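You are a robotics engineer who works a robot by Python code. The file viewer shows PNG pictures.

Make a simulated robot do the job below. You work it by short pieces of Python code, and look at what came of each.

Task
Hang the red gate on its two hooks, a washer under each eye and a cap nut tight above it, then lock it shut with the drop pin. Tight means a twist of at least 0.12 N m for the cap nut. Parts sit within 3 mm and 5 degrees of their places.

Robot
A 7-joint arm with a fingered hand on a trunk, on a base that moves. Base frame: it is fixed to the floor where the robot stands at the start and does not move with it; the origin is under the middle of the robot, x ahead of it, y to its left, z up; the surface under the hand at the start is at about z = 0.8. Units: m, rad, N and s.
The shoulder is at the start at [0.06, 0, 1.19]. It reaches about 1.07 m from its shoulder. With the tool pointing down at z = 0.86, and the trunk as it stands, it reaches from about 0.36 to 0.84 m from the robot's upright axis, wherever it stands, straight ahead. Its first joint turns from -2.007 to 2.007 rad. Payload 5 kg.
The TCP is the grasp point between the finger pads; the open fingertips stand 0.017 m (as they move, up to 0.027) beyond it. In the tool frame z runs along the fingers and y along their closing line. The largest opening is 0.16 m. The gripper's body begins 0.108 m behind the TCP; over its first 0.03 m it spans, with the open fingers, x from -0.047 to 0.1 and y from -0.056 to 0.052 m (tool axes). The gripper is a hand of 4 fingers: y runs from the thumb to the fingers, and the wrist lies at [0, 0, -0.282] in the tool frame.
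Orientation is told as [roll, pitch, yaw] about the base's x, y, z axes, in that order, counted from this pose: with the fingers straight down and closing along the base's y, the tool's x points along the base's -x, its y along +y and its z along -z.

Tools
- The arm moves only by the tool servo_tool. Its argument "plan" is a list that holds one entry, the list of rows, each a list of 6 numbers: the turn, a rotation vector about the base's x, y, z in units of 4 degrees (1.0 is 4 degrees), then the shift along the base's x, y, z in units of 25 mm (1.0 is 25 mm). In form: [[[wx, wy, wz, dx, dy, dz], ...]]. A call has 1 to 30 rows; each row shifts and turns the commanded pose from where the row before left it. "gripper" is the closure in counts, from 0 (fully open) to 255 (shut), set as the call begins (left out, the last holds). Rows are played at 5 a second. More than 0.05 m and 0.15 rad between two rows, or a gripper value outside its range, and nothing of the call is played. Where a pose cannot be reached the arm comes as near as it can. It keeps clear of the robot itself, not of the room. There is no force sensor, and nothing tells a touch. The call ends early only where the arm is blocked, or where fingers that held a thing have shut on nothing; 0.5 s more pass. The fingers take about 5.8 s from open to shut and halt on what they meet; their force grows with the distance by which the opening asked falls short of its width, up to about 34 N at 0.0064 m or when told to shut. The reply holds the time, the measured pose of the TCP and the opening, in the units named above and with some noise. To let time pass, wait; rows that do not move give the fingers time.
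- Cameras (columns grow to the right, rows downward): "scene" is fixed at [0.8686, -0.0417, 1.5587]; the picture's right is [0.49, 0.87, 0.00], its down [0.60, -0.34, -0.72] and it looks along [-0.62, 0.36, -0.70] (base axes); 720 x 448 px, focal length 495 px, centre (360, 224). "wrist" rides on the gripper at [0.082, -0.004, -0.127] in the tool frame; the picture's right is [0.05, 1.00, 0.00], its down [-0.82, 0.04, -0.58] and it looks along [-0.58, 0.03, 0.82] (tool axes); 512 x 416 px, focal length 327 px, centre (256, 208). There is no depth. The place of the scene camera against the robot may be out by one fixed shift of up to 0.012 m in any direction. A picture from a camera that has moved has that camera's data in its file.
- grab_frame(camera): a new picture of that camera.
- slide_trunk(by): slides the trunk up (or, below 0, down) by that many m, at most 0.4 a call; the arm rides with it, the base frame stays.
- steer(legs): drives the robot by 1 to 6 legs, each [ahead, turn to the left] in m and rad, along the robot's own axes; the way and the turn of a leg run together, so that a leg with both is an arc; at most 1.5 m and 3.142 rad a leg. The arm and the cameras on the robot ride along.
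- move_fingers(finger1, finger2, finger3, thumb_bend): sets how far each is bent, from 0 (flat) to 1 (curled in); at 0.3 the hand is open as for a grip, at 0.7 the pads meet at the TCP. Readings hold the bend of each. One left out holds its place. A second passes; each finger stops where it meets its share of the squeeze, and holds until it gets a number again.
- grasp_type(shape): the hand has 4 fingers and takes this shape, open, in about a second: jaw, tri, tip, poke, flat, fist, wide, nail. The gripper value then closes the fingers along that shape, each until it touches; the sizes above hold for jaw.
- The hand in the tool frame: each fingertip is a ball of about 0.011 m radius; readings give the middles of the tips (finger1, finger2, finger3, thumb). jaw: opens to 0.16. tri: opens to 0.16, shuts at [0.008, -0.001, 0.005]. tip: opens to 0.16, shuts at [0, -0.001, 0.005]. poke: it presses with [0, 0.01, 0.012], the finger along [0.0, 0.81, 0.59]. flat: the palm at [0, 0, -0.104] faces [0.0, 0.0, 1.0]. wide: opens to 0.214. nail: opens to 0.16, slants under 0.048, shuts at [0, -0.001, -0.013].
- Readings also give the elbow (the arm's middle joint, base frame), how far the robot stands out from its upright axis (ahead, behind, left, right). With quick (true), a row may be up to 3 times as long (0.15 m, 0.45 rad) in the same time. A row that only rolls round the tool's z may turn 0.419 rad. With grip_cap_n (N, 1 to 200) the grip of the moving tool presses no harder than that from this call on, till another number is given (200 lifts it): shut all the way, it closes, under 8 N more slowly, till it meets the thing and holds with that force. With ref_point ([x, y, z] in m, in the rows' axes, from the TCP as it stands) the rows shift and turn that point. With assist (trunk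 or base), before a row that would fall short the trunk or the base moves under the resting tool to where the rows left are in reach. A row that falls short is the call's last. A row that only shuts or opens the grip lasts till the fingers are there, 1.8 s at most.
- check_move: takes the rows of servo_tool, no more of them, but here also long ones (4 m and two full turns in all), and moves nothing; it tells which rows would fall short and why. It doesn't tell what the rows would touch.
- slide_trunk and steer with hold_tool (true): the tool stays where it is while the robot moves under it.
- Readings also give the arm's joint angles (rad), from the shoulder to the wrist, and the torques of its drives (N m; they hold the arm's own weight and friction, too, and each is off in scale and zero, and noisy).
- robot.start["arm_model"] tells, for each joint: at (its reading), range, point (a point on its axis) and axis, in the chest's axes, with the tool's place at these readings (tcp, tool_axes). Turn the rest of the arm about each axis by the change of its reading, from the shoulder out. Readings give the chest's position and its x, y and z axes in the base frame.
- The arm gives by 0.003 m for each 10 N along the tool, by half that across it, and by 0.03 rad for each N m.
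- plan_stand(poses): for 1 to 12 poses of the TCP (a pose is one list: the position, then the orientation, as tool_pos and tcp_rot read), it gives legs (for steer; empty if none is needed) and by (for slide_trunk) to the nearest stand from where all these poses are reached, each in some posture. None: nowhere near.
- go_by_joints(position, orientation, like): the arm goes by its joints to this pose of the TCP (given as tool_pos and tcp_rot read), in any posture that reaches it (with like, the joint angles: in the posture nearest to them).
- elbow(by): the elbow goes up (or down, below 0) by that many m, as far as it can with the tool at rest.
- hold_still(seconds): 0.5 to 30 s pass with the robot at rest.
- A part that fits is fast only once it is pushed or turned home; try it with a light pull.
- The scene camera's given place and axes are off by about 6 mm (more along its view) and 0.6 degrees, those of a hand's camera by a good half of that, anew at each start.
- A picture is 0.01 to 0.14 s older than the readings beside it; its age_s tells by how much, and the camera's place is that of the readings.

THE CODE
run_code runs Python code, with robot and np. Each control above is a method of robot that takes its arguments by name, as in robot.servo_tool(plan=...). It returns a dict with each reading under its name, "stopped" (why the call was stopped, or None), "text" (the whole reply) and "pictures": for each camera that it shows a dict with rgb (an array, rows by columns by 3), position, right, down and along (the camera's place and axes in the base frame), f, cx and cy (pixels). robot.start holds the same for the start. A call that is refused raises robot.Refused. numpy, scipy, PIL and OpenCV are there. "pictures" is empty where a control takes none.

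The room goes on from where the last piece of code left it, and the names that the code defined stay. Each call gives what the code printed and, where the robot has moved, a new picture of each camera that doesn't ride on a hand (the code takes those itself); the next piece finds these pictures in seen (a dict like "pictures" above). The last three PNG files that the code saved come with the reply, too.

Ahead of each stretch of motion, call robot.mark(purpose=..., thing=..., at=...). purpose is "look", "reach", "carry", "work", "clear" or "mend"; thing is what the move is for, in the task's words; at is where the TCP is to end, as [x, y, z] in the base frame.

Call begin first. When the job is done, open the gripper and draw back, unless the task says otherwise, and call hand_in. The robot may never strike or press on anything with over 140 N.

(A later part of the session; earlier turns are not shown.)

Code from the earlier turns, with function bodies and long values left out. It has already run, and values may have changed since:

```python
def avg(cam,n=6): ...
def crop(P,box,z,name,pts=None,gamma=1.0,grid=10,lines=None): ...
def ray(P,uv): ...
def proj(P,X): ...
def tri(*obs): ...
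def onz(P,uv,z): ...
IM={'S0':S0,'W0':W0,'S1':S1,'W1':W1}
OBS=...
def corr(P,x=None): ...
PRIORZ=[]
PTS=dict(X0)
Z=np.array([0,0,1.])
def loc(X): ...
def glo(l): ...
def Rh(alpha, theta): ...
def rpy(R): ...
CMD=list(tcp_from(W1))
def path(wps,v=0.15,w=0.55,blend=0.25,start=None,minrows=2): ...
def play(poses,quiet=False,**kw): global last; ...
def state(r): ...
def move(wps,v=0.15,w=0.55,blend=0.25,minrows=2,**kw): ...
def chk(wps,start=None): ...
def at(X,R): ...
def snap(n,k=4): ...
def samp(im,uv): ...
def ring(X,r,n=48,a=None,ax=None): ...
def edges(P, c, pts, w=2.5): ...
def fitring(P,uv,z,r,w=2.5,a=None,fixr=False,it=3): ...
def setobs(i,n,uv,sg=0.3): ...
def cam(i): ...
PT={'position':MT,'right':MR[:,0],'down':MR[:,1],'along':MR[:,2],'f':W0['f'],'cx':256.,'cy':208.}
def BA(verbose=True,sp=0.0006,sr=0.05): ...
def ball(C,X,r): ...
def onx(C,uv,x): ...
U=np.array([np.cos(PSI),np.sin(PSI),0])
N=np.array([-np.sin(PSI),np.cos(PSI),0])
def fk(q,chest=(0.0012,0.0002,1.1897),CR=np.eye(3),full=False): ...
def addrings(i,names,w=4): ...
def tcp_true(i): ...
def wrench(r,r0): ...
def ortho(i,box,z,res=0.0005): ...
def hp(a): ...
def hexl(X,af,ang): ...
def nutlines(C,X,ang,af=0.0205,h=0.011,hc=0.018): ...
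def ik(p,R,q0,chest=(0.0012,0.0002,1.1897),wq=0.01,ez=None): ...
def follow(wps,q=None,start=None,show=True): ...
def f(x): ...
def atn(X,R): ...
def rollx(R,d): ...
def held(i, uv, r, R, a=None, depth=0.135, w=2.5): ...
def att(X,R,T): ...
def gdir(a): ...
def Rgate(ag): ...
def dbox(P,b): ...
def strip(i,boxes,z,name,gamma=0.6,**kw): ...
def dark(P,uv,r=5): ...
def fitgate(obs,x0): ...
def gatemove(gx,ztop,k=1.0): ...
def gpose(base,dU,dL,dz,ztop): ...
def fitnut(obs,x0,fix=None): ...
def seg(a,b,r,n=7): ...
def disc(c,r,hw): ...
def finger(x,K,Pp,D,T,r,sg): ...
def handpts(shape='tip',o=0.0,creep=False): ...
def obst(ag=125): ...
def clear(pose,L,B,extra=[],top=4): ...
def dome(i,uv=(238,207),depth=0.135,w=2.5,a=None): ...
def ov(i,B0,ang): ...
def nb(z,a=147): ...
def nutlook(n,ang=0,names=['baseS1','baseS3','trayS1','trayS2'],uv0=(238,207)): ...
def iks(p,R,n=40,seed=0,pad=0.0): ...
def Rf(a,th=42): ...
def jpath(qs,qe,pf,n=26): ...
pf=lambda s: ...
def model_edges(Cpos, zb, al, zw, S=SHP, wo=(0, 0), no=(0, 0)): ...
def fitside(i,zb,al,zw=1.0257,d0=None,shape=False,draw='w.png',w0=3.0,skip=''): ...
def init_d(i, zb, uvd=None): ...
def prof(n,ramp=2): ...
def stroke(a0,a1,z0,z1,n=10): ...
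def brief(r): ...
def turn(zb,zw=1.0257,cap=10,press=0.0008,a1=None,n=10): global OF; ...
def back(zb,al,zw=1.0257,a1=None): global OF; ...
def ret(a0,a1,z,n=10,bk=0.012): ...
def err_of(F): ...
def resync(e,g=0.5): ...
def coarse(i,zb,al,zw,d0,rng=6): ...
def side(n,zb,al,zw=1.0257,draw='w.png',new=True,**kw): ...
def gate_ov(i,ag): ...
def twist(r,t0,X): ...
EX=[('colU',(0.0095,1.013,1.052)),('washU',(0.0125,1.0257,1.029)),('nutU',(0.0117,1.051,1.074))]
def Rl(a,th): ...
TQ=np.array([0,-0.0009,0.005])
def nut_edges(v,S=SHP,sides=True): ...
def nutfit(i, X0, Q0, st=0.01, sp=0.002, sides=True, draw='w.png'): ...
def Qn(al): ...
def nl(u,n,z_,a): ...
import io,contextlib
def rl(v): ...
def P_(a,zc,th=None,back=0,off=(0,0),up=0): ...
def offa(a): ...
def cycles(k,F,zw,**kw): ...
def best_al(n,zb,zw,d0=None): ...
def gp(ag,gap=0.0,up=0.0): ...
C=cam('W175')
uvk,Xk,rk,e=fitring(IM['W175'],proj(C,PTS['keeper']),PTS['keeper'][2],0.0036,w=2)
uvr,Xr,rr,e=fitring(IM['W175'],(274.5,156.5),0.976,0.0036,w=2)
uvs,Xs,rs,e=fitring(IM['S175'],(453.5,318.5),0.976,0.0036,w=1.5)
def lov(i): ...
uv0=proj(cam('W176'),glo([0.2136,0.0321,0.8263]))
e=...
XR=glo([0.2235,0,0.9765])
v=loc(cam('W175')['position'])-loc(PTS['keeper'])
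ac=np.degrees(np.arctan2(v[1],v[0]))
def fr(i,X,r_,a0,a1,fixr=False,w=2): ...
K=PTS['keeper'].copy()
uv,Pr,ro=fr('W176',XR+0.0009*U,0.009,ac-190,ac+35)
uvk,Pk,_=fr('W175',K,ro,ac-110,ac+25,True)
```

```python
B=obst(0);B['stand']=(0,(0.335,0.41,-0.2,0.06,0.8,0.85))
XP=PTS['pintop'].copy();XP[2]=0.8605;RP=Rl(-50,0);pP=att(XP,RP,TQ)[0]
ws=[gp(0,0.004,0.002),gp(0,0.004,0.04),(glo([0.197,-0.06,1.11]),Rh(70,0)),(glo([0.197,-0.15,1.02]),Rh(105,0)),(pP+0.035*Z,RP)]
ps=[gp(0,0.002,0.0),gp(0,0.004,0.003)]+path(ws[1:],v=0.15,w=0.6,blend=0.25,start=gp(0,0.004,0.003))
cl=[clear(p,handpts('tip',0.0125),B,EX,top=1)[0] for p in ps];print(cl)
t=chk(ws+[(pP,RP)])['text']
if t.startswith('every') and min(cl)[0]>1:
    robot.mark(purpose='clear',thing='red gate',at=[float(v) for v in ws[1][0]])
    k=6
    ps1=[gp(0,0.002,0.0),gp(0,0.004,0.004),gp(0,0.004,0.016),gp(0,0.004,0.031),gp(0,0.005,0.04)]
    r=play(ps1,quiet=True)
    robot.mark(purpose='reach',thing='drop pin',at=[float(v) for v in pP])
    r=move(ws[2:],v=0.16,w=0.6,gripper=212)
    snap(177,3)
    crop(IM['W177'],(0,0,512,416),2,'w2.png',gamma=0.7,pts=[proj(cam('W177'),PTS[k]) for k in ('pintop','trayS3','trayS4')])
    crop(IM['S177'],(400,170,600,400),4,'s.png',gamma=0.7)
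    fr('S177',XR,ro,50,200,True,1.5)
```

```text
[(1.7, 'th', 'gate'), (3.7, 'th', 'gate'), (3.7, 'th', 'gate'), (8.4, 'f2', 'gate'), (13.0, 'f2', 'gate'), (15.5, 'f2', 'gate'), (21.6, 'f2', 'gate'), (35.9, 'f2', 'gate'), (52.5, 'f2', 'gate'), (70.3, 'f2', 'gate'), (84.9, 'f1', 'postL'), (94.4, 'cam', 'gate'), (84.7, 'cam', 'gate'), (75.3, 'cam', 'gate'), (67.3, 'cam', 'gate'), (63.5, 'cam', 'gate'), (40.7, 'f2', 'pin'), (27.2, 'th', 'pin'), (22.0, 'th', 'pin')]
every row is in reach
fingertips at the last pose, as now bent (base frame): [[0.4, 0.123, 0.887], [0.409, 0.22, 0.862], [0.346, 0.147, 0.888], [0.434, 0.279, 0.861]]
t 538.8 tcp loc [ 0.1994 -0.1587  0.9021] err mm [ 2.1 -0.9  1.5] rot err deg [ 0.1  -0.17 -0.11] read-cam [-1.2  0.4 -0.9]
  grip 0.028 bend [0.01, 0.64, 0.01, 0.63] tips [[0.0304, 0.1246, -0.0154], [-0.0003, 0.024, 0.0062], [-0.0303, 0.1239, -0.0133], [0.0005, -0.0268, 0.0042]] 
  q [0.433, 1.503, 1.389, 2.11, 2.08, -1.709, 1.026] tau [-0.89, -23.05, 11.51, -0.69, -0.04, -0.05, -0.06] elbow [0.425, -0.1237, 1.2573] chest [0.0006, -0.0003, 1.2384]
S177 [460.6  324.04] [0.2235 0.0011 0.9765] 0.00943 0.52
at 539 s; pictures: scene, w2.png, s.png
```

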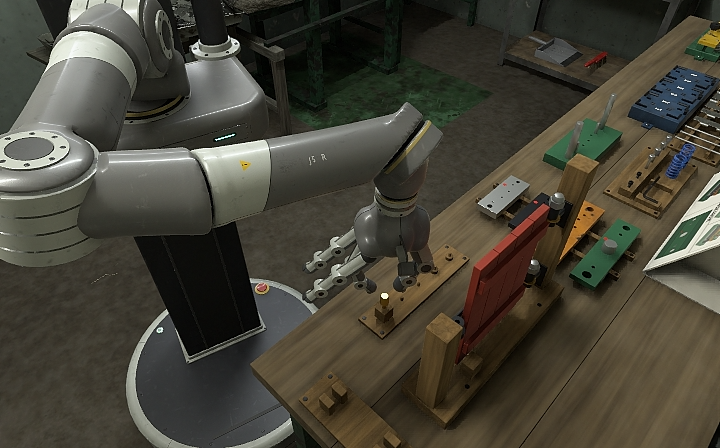

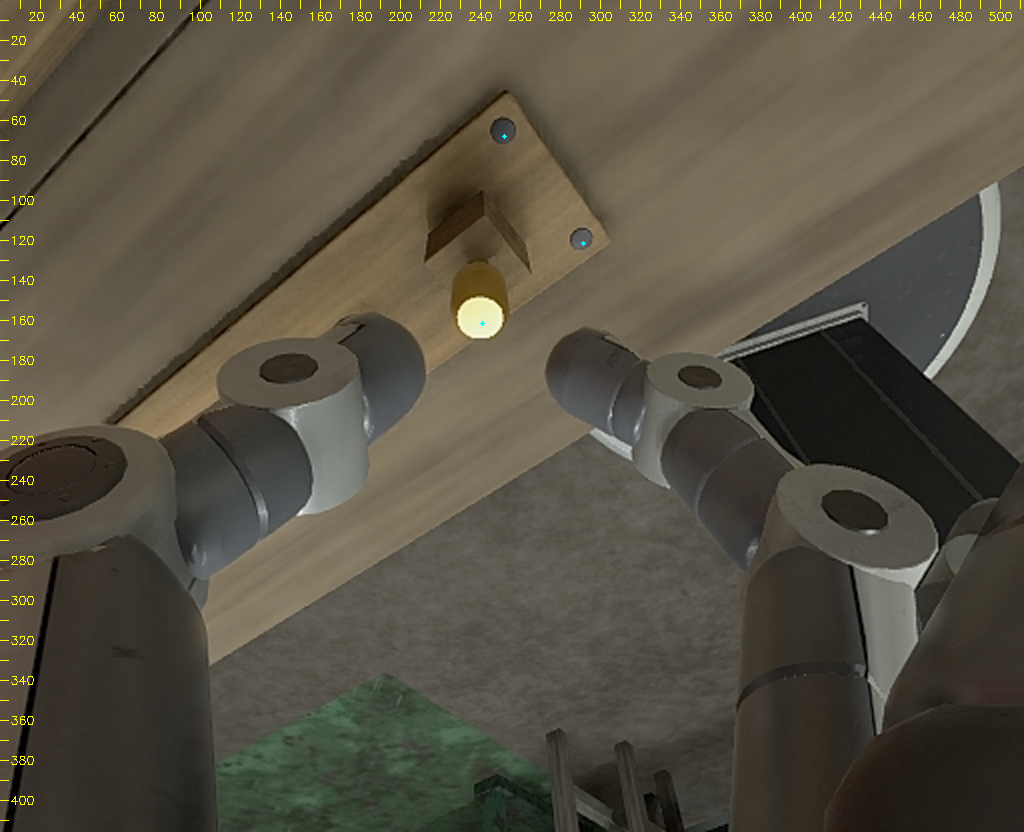

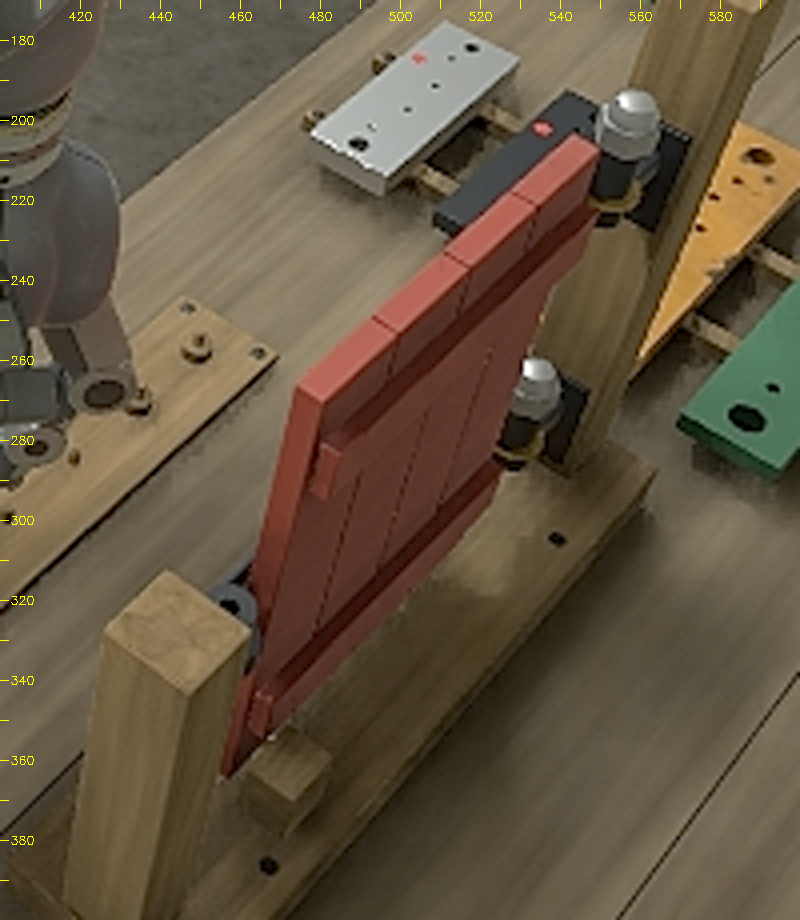

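```python
fr('S177',glo([0.2234,-0.003,0.9765]),ro,50,200,True,1.5)
strip('S177',[(440,305,475,340,'S176'),(440,305,475,340,'S177')],14,'s.png')
addrings('W177',['trayS3','trayS4','pintop'],w=4)
with contextlib.redirect_stdout(io.StringIO()): BA(False,sp=0.001)
p,R=tcp_true('W177');print('true-cmd',(loc(p)-loc(CMD[0]))*1000,'pintop',loc(PTS['pintop']),{o[1]:(proj(cam('W177'),PTS[o[1]])-o[2]).round(2) for o in OBS if o[0]=='W177'})
PTp=PTS['pintop']
crop(IM['W177'],(200,85,280,180),10,'w.png',gamma=0.6,lines=[proj(cam('W177'),ring(PTp-dz*Z,r_)) for dz,r_ in ((0,0.0061),(0.005,0.008),(0.022,0.007))])
crop(IM['S177'],(368,285,402,330),20,'w2.png',gamma=0.6,lines=[proj(cam('S177'),ring(PTp-dz*Z,r_)) for dz,r_ in ((0,0.0061),(0.005,0.008),(0.022,0.007),(0.0323,0.003))])
```

```text
S177 [457.6  321.94] [ 0.2236 -0.004   0.9765] 0.00943 0.23
W177 trayS3 [-0.7 -2.1] 4.01 0.09
W177 trayS4 [-0.6 -2.3] 4.01 0.09
W177 pintop [-0.8 -2.5] 6.09 0.11
true-cmd [1.0934 0.6913 2.1419] pintop [ 0.1975 -0.16    0.8681] {'trayS3': array([0.12, 0.02]), 'trayS4': array([-0.07,  0.04]), 'pintop': array([-0.02, -0.01])}
at 539 s; pictures: s.png, w.png, w2.png
```

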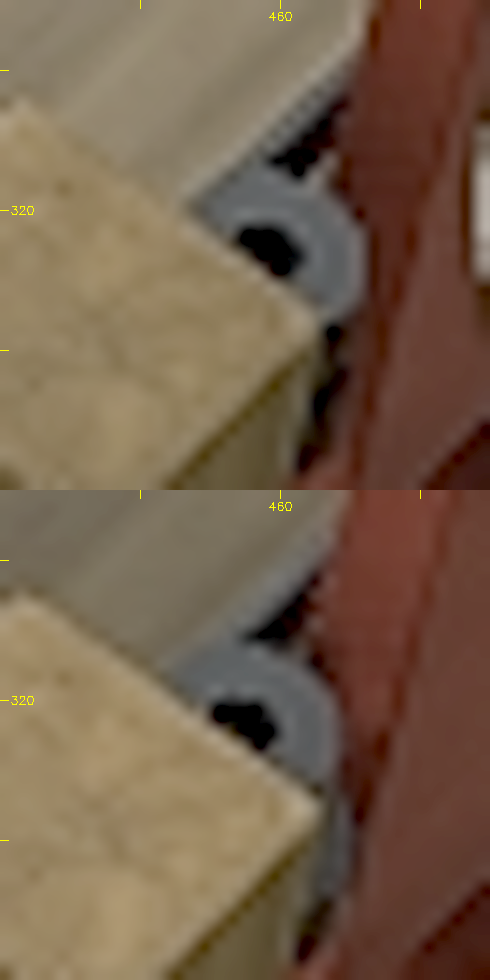

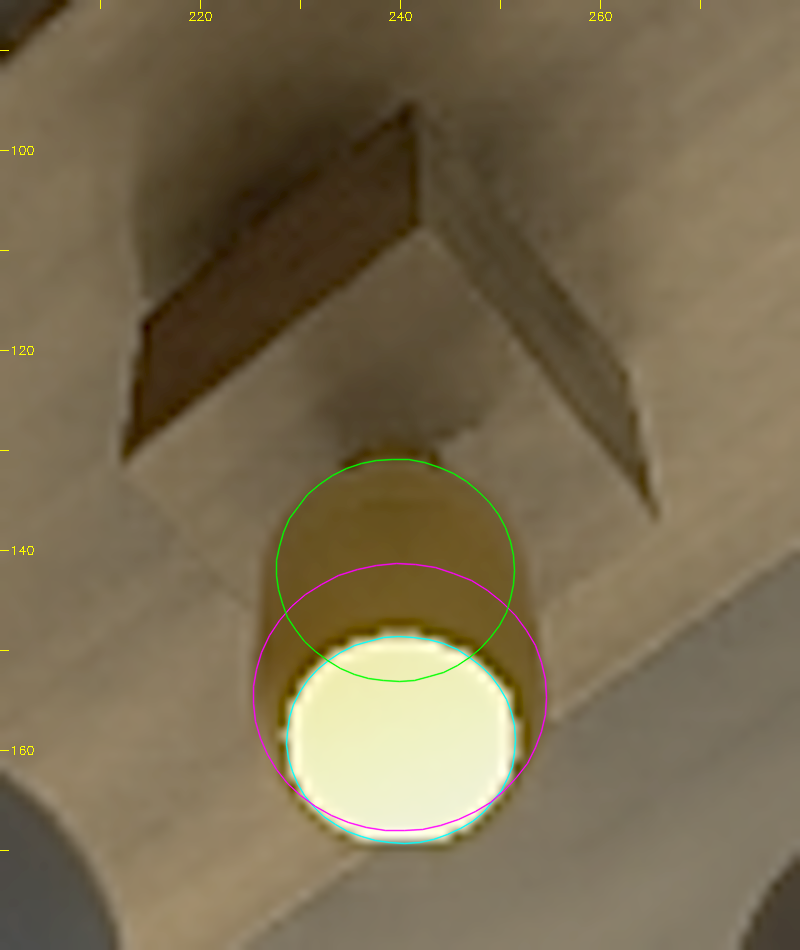

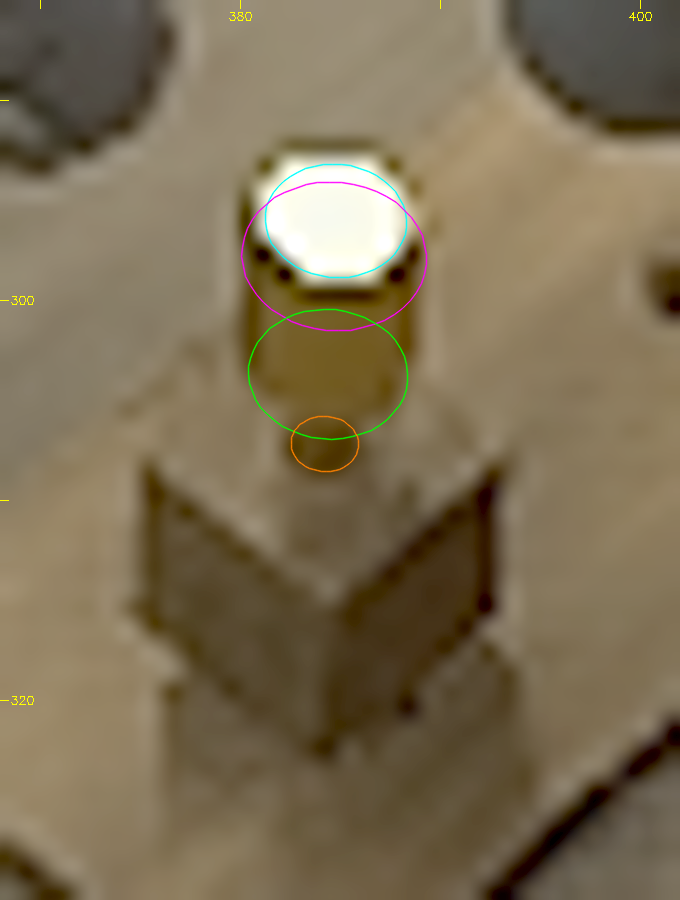

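```python
i='W58' if 'W58' in IM else 'W59'
i='W59'
addrings(i,['trayS3','trayS4','pintop'],w=4)
with contextlib.redirect_stdout(io.StringIO()): BA(False,sp=0.001)
PTp=PTS['pintop']
crop(IM[i],(265,125,345,225),10,'w.png',gamma=0.6,lines=[proj(cam(i),ring(PTp-dz*Z,r_)) for dz,r_ in ((0,0.0061),(0.005,0.008),(0.015,0.008),(0.022,0.006),(0.0323,0.003))])
crop(IM[i],(265,125,345,225),10,'w1.png',gamma=0.6)
```

```text
W59 trayS3 [-1.9 -0.2] 3.93 0.08
W59 trayS4 [-1.3  0.4] 3.92 0.14
W59 pintop [-1.7 -1.7] 5.9 0.1
at 539 s; pictures: w.png, w1.png
```

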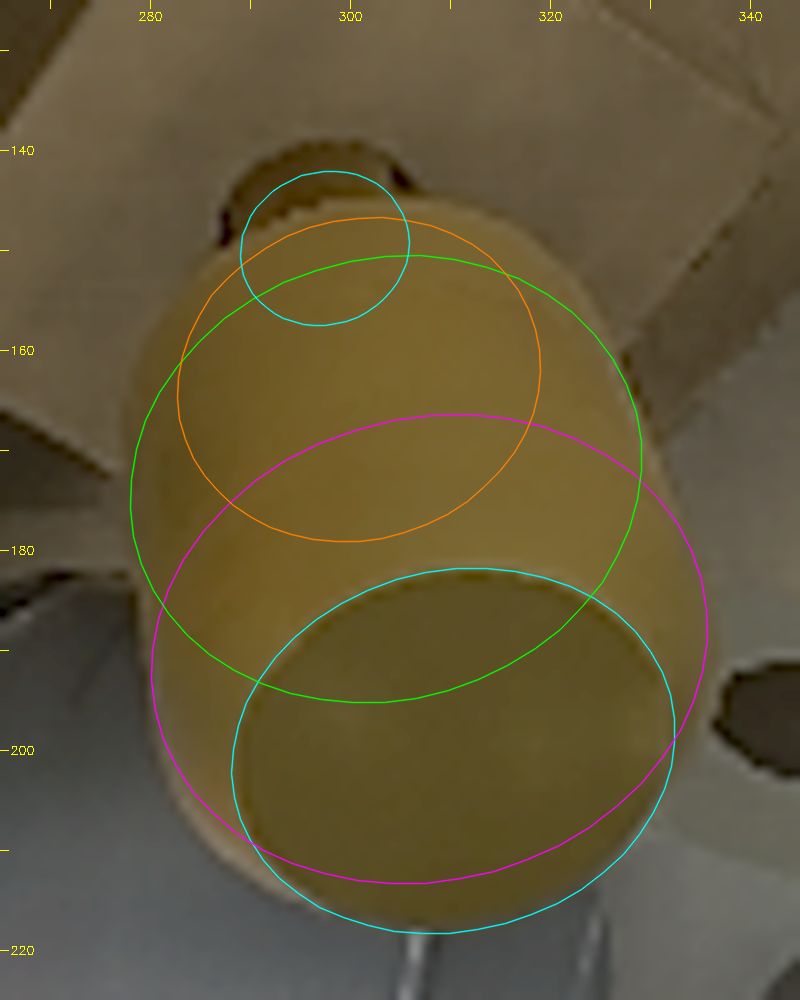

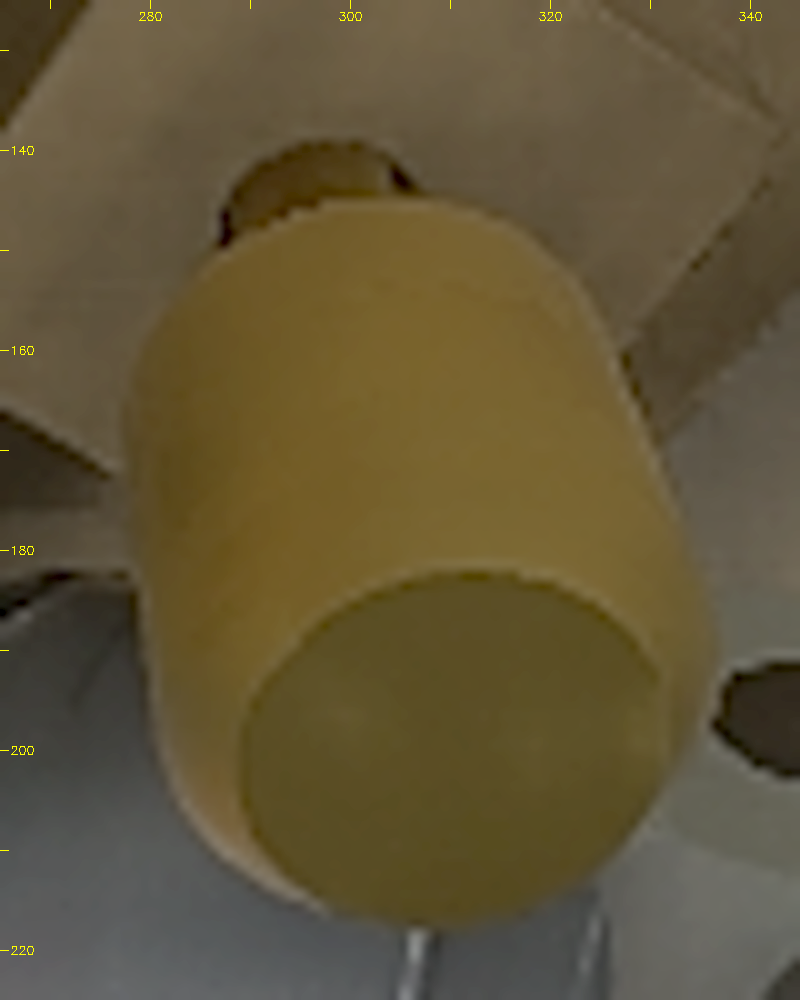

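```python
p,R=tcp_true('W177');CMD[0]=CMD[0]+0.9*(p-CMD[0])
XP=PTS['pintop']-0.009*Z;pP=att(XP,RP,TQ)[0]
r=move([(pP+0.02*Z,RP),(pP,RP)],v=0.05)
snap(178,3)
addrings('W178',['trayS3','trayS4','pintop'],w=4)
with contextlib.redirect_stdout(io.StringIO()): BA(False,sp=0.001)
p,R=tcp_true('W178');print('true-cmd',(loc(p)-loc(CMD[0]))*1000,'grip target in tool',(R.T@(PTS['pintop']-0.009*Z-p)*1000).round(2))
crop(IM['W178'],(130,70,350,260),5,'w2.png',gamma=0.7)
crop(IM['S178'],(340,255,440,345),10,'s.png',gamma=0.6)
```

```text
t 540.4 tcp loc [ 0.1986 -0.1605  0.8635] err mm [ 0.  -0.6 -0.6] rot err deg [ 0.07 -0.08 -0.  ] read-cam [ 1.2  0.8 -0.5]
  grip 0.028 bend [0.01, 0.64, 0.01, 0.63] tips [[0.0304, 0.1246, -0.0154], [-0.0003, 0.024, 0.0062], [-0.0303, 0.1239, -0.0133], [0.0005, -0.0268, 0.0042]] 
  q [0.422, 1.566, 1.328, 2.087, 1.984, -1.679, 1.016] tau [-0.1, -22.97, 12.4, 1.16, -0.08, 0.02, -0.01] elbow [0.4276, -0.1228, 1.2312] chest [0.0006, -0.0003, 1.2385]
W178 trayS3 [1.  0.4] 3.99 0.13
W178 trayS4 [1.5 0.8] 3.96 0.09
W178 pintop [1.7 0.2] 6.14 0.12
true-cmd [ 0.2663  0.6395 -0.2168] grip target in tool [-0.67 -0.63  4.81]
at 540 s; pictures: scene, w2.png, s.png
```

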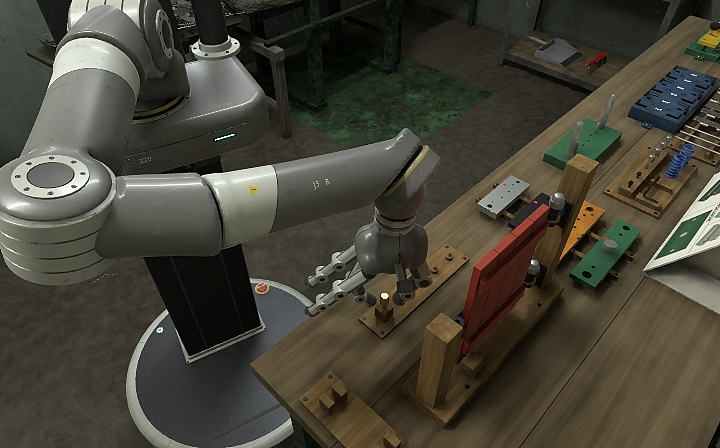

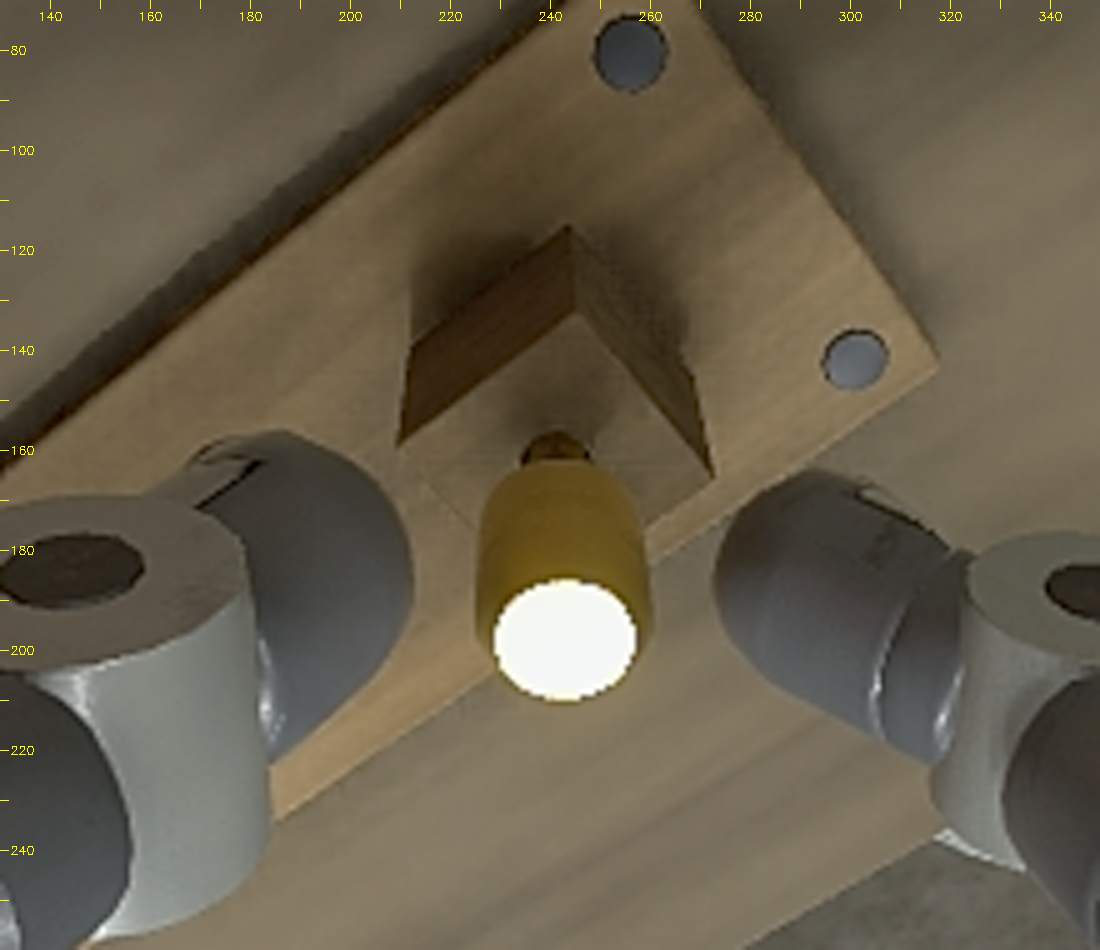

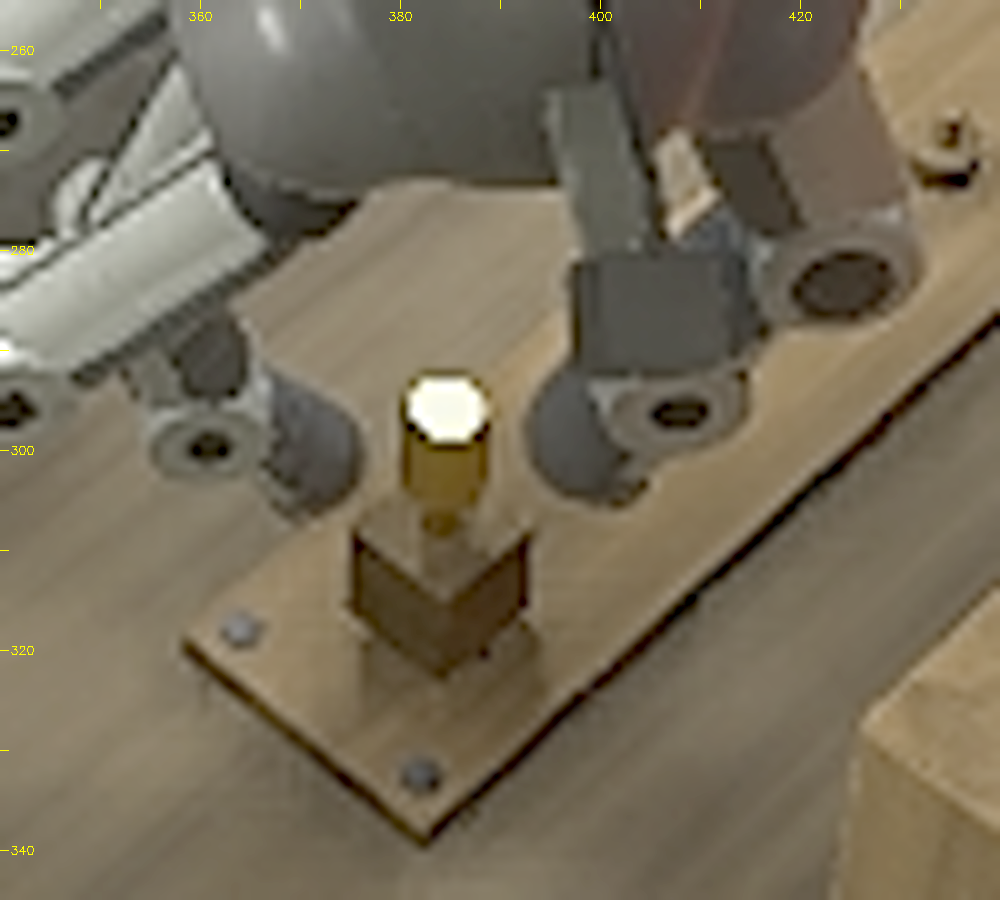

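```python
p1=CMD[0]-0.0006*RP[:,0]
r=play([(p1,RP),(p1,RP),(p1,RP)],quiet=True,gripper=255,grip_cap_n=10);brief(r)
IM['W179']=avg('wrist',2)
h=held('W179',(243,197),0.0061,None,depth=0.14,w=4);print(h)
if 0.008<r['grip_width']<0.016 and abs(h[1][1]-197)<3:
    robot.mark(purpose='carry',thing='drop pin',at=[float(v) for v in att(glo([0.2237,0,0.9895]),Rl(0,0),TQ)[0]])
    r=move([(p1+0.042*Z,RP)],v=0.045)
snap(180,4)
print(held('W180',(243,197),0.0061,None,depth=0.14,w=4))
crop(IM['W180'],(170,90,320,230),7,'w2.png',gamma=0.7)
crop(IM['S180'],(350,245,430,335),11,'s.png',gamma=0.6)
```

```text
t 542.3 grip 0.0128 tips [-0.0002, 0.015, 0.0059] [-0.0003, -0.0184, 0.0043] q5 1.984 tau [-1.16, -23.35, 12.1, 0.96, -0.01, -0.06, 0.01] elb 1.2312
(array([ 0.0014, -0.    , -0.0061]), array([243.4422, 196.9268]), np.float64(0.006095753969597219), np.float64(0.17999255997777114))
t 544.4 tcp loc [ 0.1963 -0.1611  0.9064] err mm [-0.6  1.2  0.3] rot err deg [ 0.08 -0.11  0.08] read-cam [ 0.3 -2.1 -1.3]
  grip 0.0128 bend [0.27, 0.68, 0.27, 0.67] tips [[0.0306, 0.0941, 0.0042], [-0.0002, 0.015, 0.0059], [-0.0298, 0.0951, 0.0051], [-0.0003, -0.0184, 0.0043]] 
  q [0.431, 1.508, 1.391, 2.112, 2.079, -1.712, 1.031] tau [-0.88, -23.57, 12.33, 0.18, 0.0, -0.07, -0.01] elbow [0.4298, -0.1251, 1.2636] chest [-0.0002, 0.0009, 1.2437]
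(array([ 0.0011,  0.    , -0.0057]), array([243.506, 196.935]), np.float64(0.006074847798862688), np.float64(0.18217432640831127))
at 544 s; pictures: scene, w2.png, s.png
```

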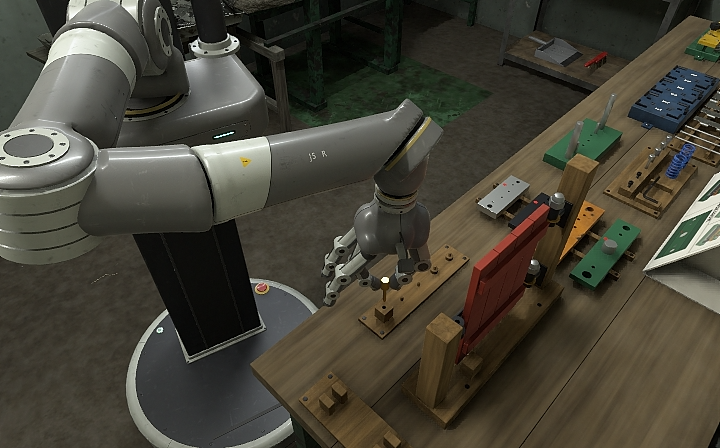

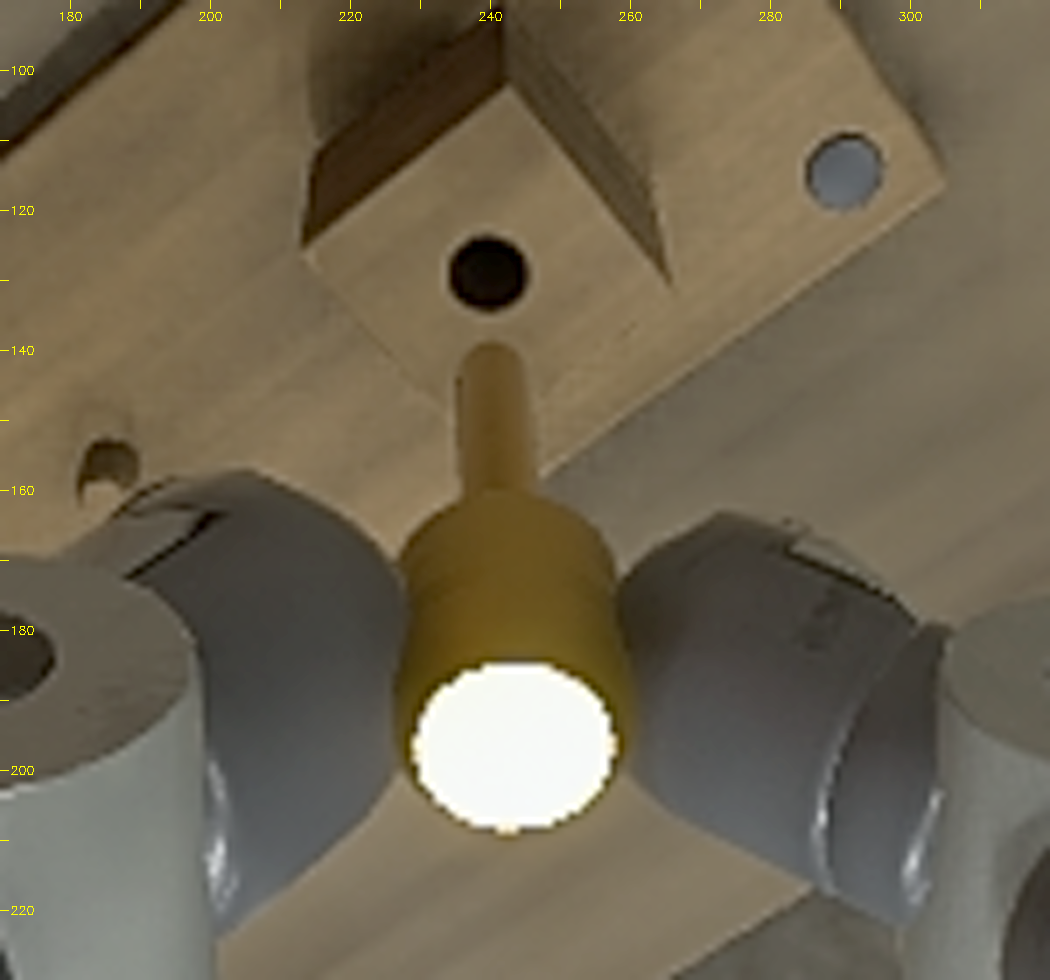

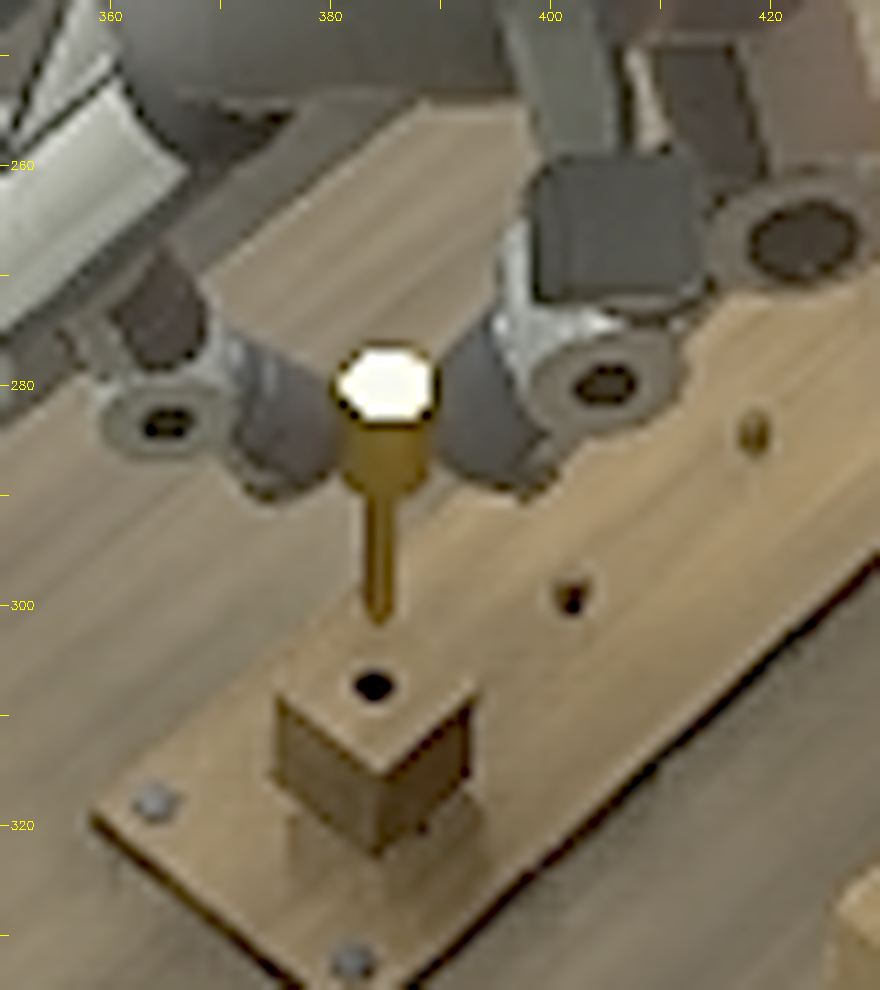

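```python
addrings('W180',['trayS3','trayS4'],w=4)
uvh_,Ph,rh=fr('W180',glo([0.1974,-0.16,0.836]),0.0035,0,360,w=3);setobs('W180','blkhole',uvh_,0.25)
uvh2,Ph,rh=fr('S180',glo([0.1974,-0.16,0.836]),0.0035,0,360,w=1.5);setobs('S180','blkhole',uvh2,0.3)
PTS['blkhole']=glo([0.1974,-0.16,0.836]);PRIORZ.append(('blkhole',0.836,0.0005))
with contextlib.redirect_stdout(io.StringIO()): BA(False,sp=0.001)
p,R=tcp_true('W180');print('true-cmd',(loc(p)-loc(CMD[0]))*1000,loc(PTS['blkhole']))
Ct=corr(PT)
def pin_in_tool(i,L=0.060,zt=-0.0045):
    uvt=held(i,(243,197),0.0061,None,depth=0.14,w=4)[1];o,d=ray(Ct,uvt);Tp=o+d*(zt-o[2])/d[2]
    return Tp,uvt
Tp,uvt=pin_in_tool('W180')
def tip_from(uv,Tp,L=0.06):
    o,d=ray(Ct,uv);b=(o-Tp)@d;return o+d*(-b+np.sqrt(b*b-((o-Tp)@(o-Tp)-L*L)))
Tb=tip_from((240.3,141.8),Tp);ax=(Tb-Tp)/0.06;print('top',Tp*1000,'tip',Tb*1000,'axis loc',np.array([U,N,Z])@R@ax,'tip loc',loc(p+R@Tb))
def pov(i,p,R): return [proj(cam(i),ring(p+R@(Tp+ax*s),r_)) for s,r_ in ((0,0.0061),(0.057,0.003),(0.06,0.0018))]
crop(IM['W180'],(220,118,265,170),18,'w.png',gamma=0.7,lines=pov('W180',p,R))
crop(IM['S180'],(372,272,398,312),22,'s.png',gamma=0.7,lines=pov('S180',p,R))
```

```text
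W180 trayS3 [-1.5  0.8] 4.02 0.1
W180 trayS4 [-1.7  1. ] 3.98 0.09
W180 [239.77 129.28] [ 0.1966 -0.1596  0.836 ] 0.00358 0.1
S180 [384.03 307.41] [ 0.1982 -0.1598  0.836 ] 0.00336 0.09
true-cmd [-0.2532 -0.419   0.2548] [ 0.1977 -0.1599  0.8359]
top [ 0.2956  0.0198 -4.5   ] tip [-0.5394 -3.2533 55.4048] axis loc [-0.013  -0.0055 -0.9999] tip loc [ 0.1966 -0.1613  0.8509]
at 544 s; pictures: w.png, s.png
```

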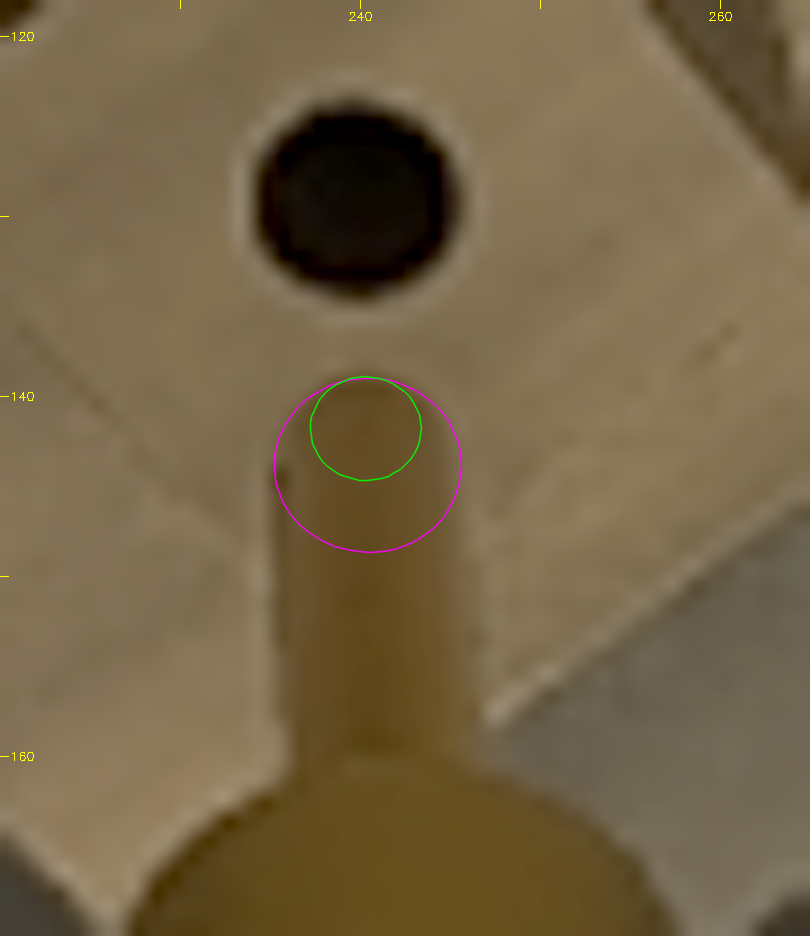

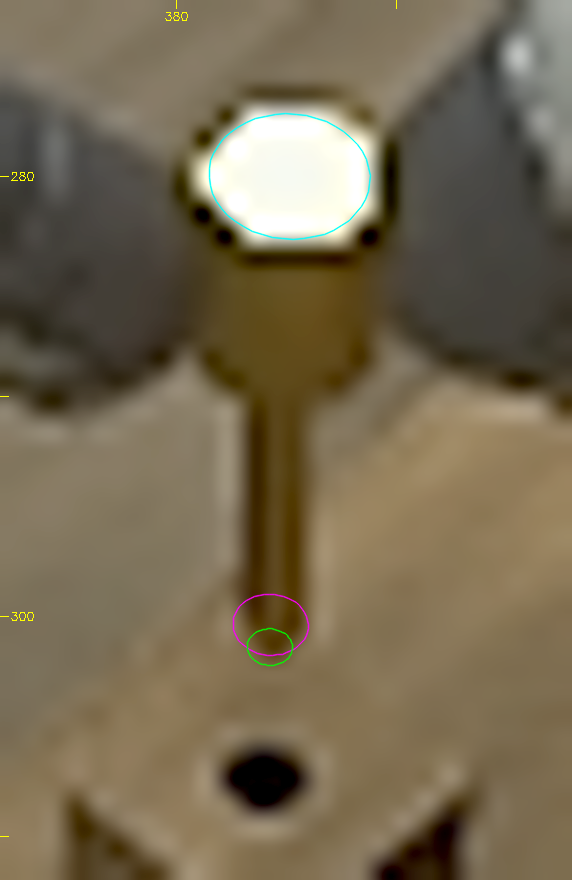

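```python
Tb=tip_from((240.3,141.8),Tp,0.059);ax=(Tb-Tp)/0.059;print(Tb)
def pl(u,n,z_,a=0): return att(glo([u,n,z_]),Rl(a,0),Tb)
B=obst(1);B.pop('pin')
ws=[pl(0.205,-0.15,0.92,-35),pl(0.229,-0.085,0.997,-3),pl(0.229,-0.02,1.0),pl(0.2245,-0.0035,0.995),pl(0.2237,-0.0035,0.983)]
ps=path(ws,v=0.11,w=0.5,blend=0.35)
L_=handpts('tip',-0.003,True);L_['pinT']=seg(Tp,Tb,0.003,8)
cl=[clear(p_,L_,B,EX,top=1)[0] for p_ in ps];print(cl)
t=chk(ws+[pl(0.2237,0,0.938)])['text']
if t.startswith('every') and min(cl)[0]>3:
    r=play(ps)
    snap(181,4)
    print(held('W181',(243,197),0.0061,None,depth=0.14,w=4))
    crop(IM['W181'],(0,0,512,416),2,'w2.png',gamma=0.7,pts=[proj(cam('W181'),PTS[k]) for k in ('keeper','postL1','postL2','postL3','postL4','baseS2','trayS3','trayS4')])
    crop(IM['W181'],(210,105,275,175),13,'w.png',gamma=0.6)
    crop(IM['S181'],(430,270,495,345),13,'s.png',gamma=0.6)
```

```text
[-0.0001 -0.0032  0.0544]
[(16.0, 'pinT', 'pinblk'), (25.0, 'pinT', 'pinblk'), (39.4, 'pinT', 'pinblk'), (58.2, 'pinT', 'pinblk'), (66.5, 'palm', 'gate'), (58.1, 'th', 'gate'), (45.7, 'th', 'gate'), (33.4, 'th', 'gate'), (24.6, 'th', 'gate'), (14.9, 'th', 'gate'), (8.5, 'th', 'gate'), (11.0, 'th', 'gate'), (9.6, 'th', 'gate'), (8.7, 'th', 'gate'), (7.9, 'th', 'gate'), (6.9, 'pinT', 'latch'), (4.0, 'pinT', 'latch')]
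every row is in reach
fingertips at the last pose, as now bent (base frame): [[0.5, 0.216, 0.992], [0.566, 0.267, 0.986], [0.481, 0.273, 0.992], [0.598, 0.277, 0.987]]
t 548.1 tcp loc [ 0.2228 -0.003   1.0375] err mm [0.7 1.2 0. ] rot err deg [ 0.32 -0.1   0.08] read-cam [-1.2 -1.7 -0. ]
  grip 0.0128 bend [0.27, 0.68, 0.27, 0.67] tips [[0.0306, 0.0941, 0.0042], [-0.0002, 0.015, 0.0059], [-0.0298, 0.0951, 0.0051], [-0.0003, -0.0184, 0.0043]] 
  q [0.323, 1.213, 1.403, 1.592, 2.498, -1.721, 1.435] tau [-0.68, -28.33, 12.04, -4.68, -0.04, 0.11, 0.0] elbow [0.4159, -0.0768, 1.3669] chest [0.0003, -0.0002, 1.24]
(array([ 0.0003,  0.    , -0.0045]), array([243.5338, 197.0034]), np.float64(0.006009441441812027), np.float64(0.11424751831448053))
at 548 s; pictures: scene, w2.png, w.png, s.png
```

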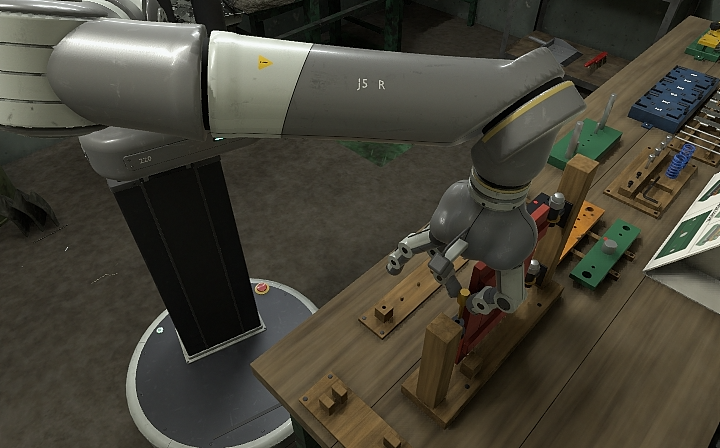

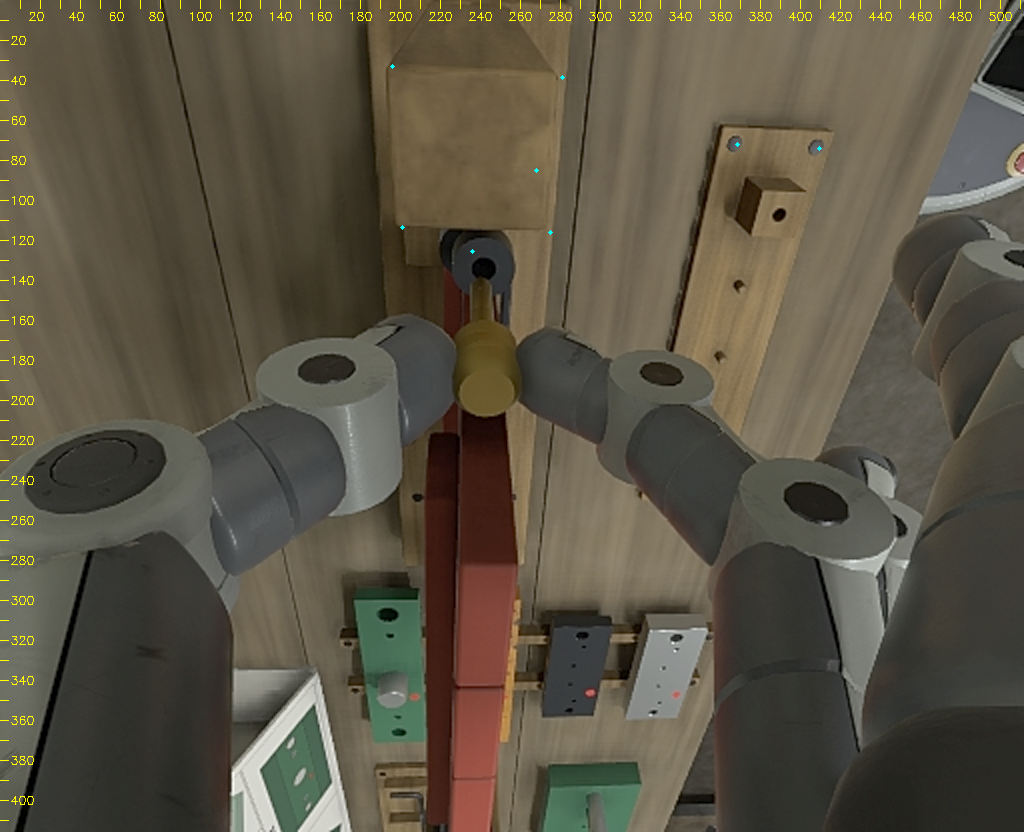

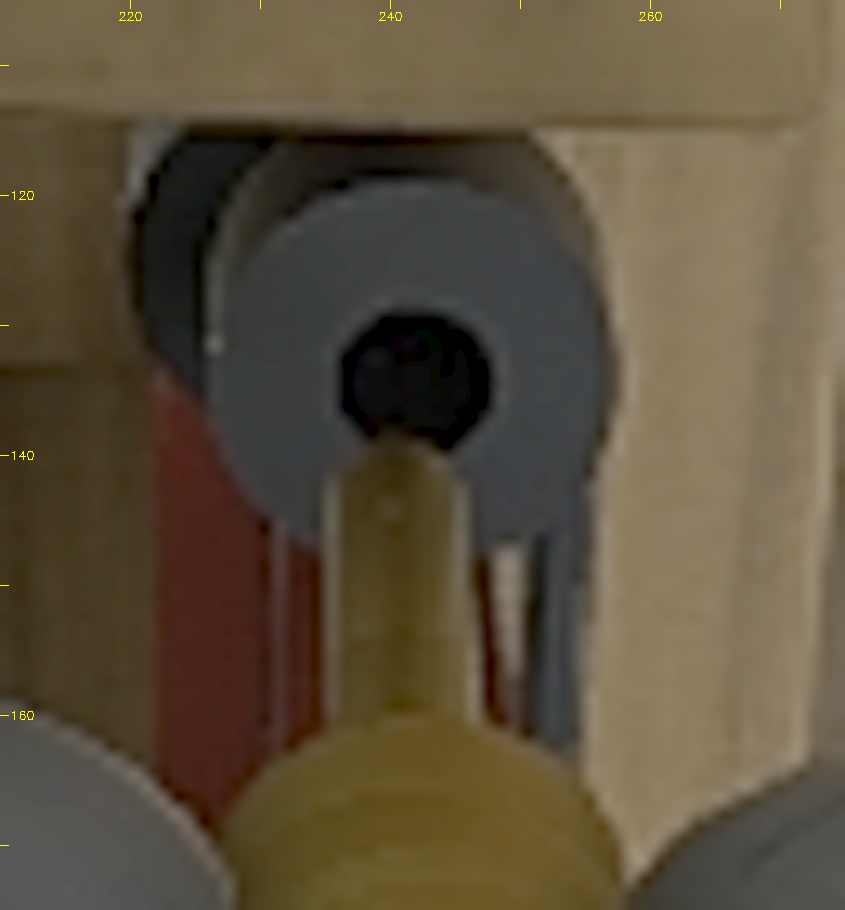

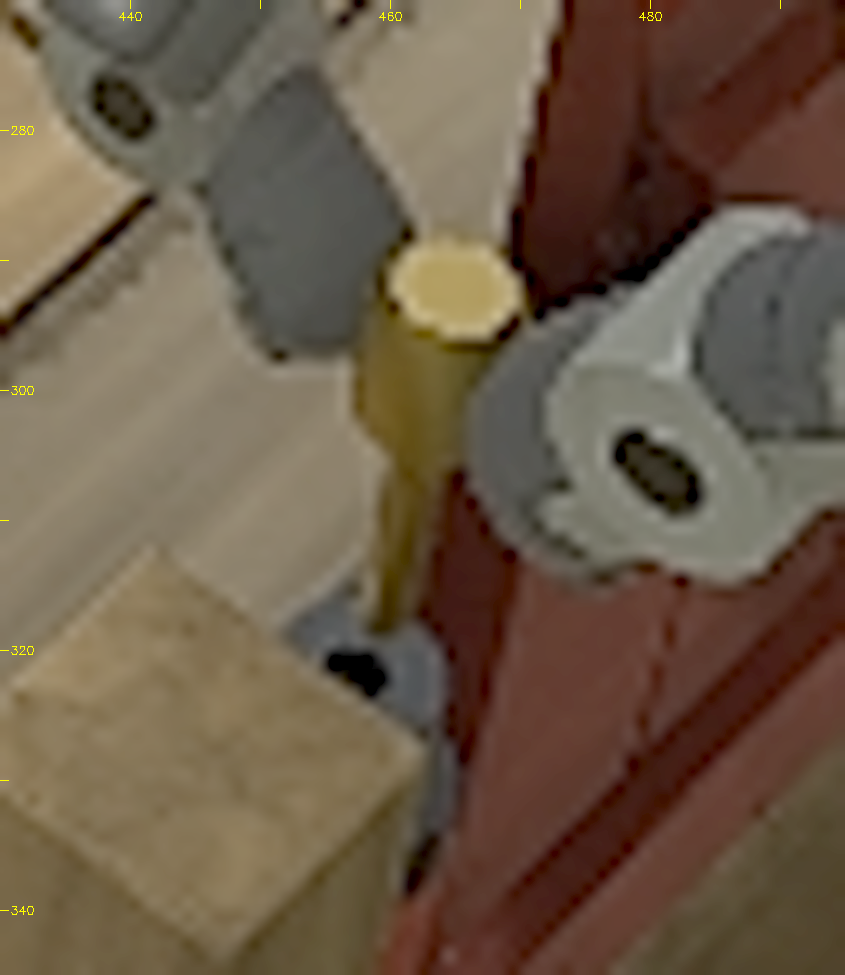

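```python
addrings('W181',['trayS3','trayS4'],w=3)
uv,_,_=fr('W181',PTS['blkhole'],0.0035,0,360,w=2.5);setobs('W181','blkhole',uv,0.25)
PTS['ringT']=glo([0.2236,-0.004,0.9765])
uv,_,_=fr('W181',onz(cam('W181'),(242,134.5),0.9765),0.0035,-130,130,w=2);setobs('W181','ringT',uv,0.2)
uv,_,_=fr('S177',PTS['ringT'],ro,50,200,True,1.5);setobs('S177','ringT',uv,0.3)
PRIORZ.append(('ringT',0.9765,0.0004))
with contextlib.redirect_stdout(io.StringIO()): BA(False,sp=0.001)
p,R=tcp_true('W181');print('true-cmd',(loc(p)-loc(CMD[0]))*1000,'ring',loc(PTS['ringT']),'tip',loc(p+R@Tb),'top',loc(p+R@Tp),'keeper',loc(PTS['keeper']))
uvs,_,_=fr('S181',p+R@Tp,0.0061,0,360,w=2);print('top tri',loc(tri((cam('S181'),uvs),(cam('W181'),(243.53,197.0)))[0]))
def kov(i): return [proj(cam(i),q) for q in (ring(PTS['ringT'],0.0035),ring(PTS['keeper'],0.0094))]
crop(IM['W181'],(210,105,275,175),13,'w.png',gamma=0.6,lines=pov('W181',p,R)[1:]+kov('W181'))
crop(IM['S181'],(440,280,480,335),18,'s.png',gamma=0.6,lines=pov('S181',p,R)+kov('S181'))
crop(IM['W181'],(185,25,290,125),8,'w2.png',gamma=0.7,pts=[proj(cam('W181'),PTS[k]) for k in ('postL1','postL2','postL3','postL4')])
```

```text
W181 trayS3 [-1.6 -0.2] 4.11 0.1
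W181 trayS4 [-1.5 -0.3] 4.0 0.08
W181 [389.64 107.51] [ 0.1982 -0.1579  0.8359] 0.0035 0.09
W181 [241.96 134.56] [ 0.2242 -0.0034  0.9765] 0.00363 0.09
S177 [457.6  321.94] [ 0.2236 -0.004   0.9765] 0.00943 0.23
true-cmd [-0.9374  0.1947  1.3964] ring [ 0.2236 -0.0043  0.9765] tip [ 0.2225 -0.0032  0.9844] top [ 0.2232 -0.0036  1.0434] keeper [0.2238 0.0001 0.9618]
S181 [465.02 292.13] [ 0.223  -0.0035  1.0434] 0.00623 0.11
top tri [ 0.2228 -0.0037  1.043 ]
at 548 s; pictures: w.png, s.png, w2.png
```

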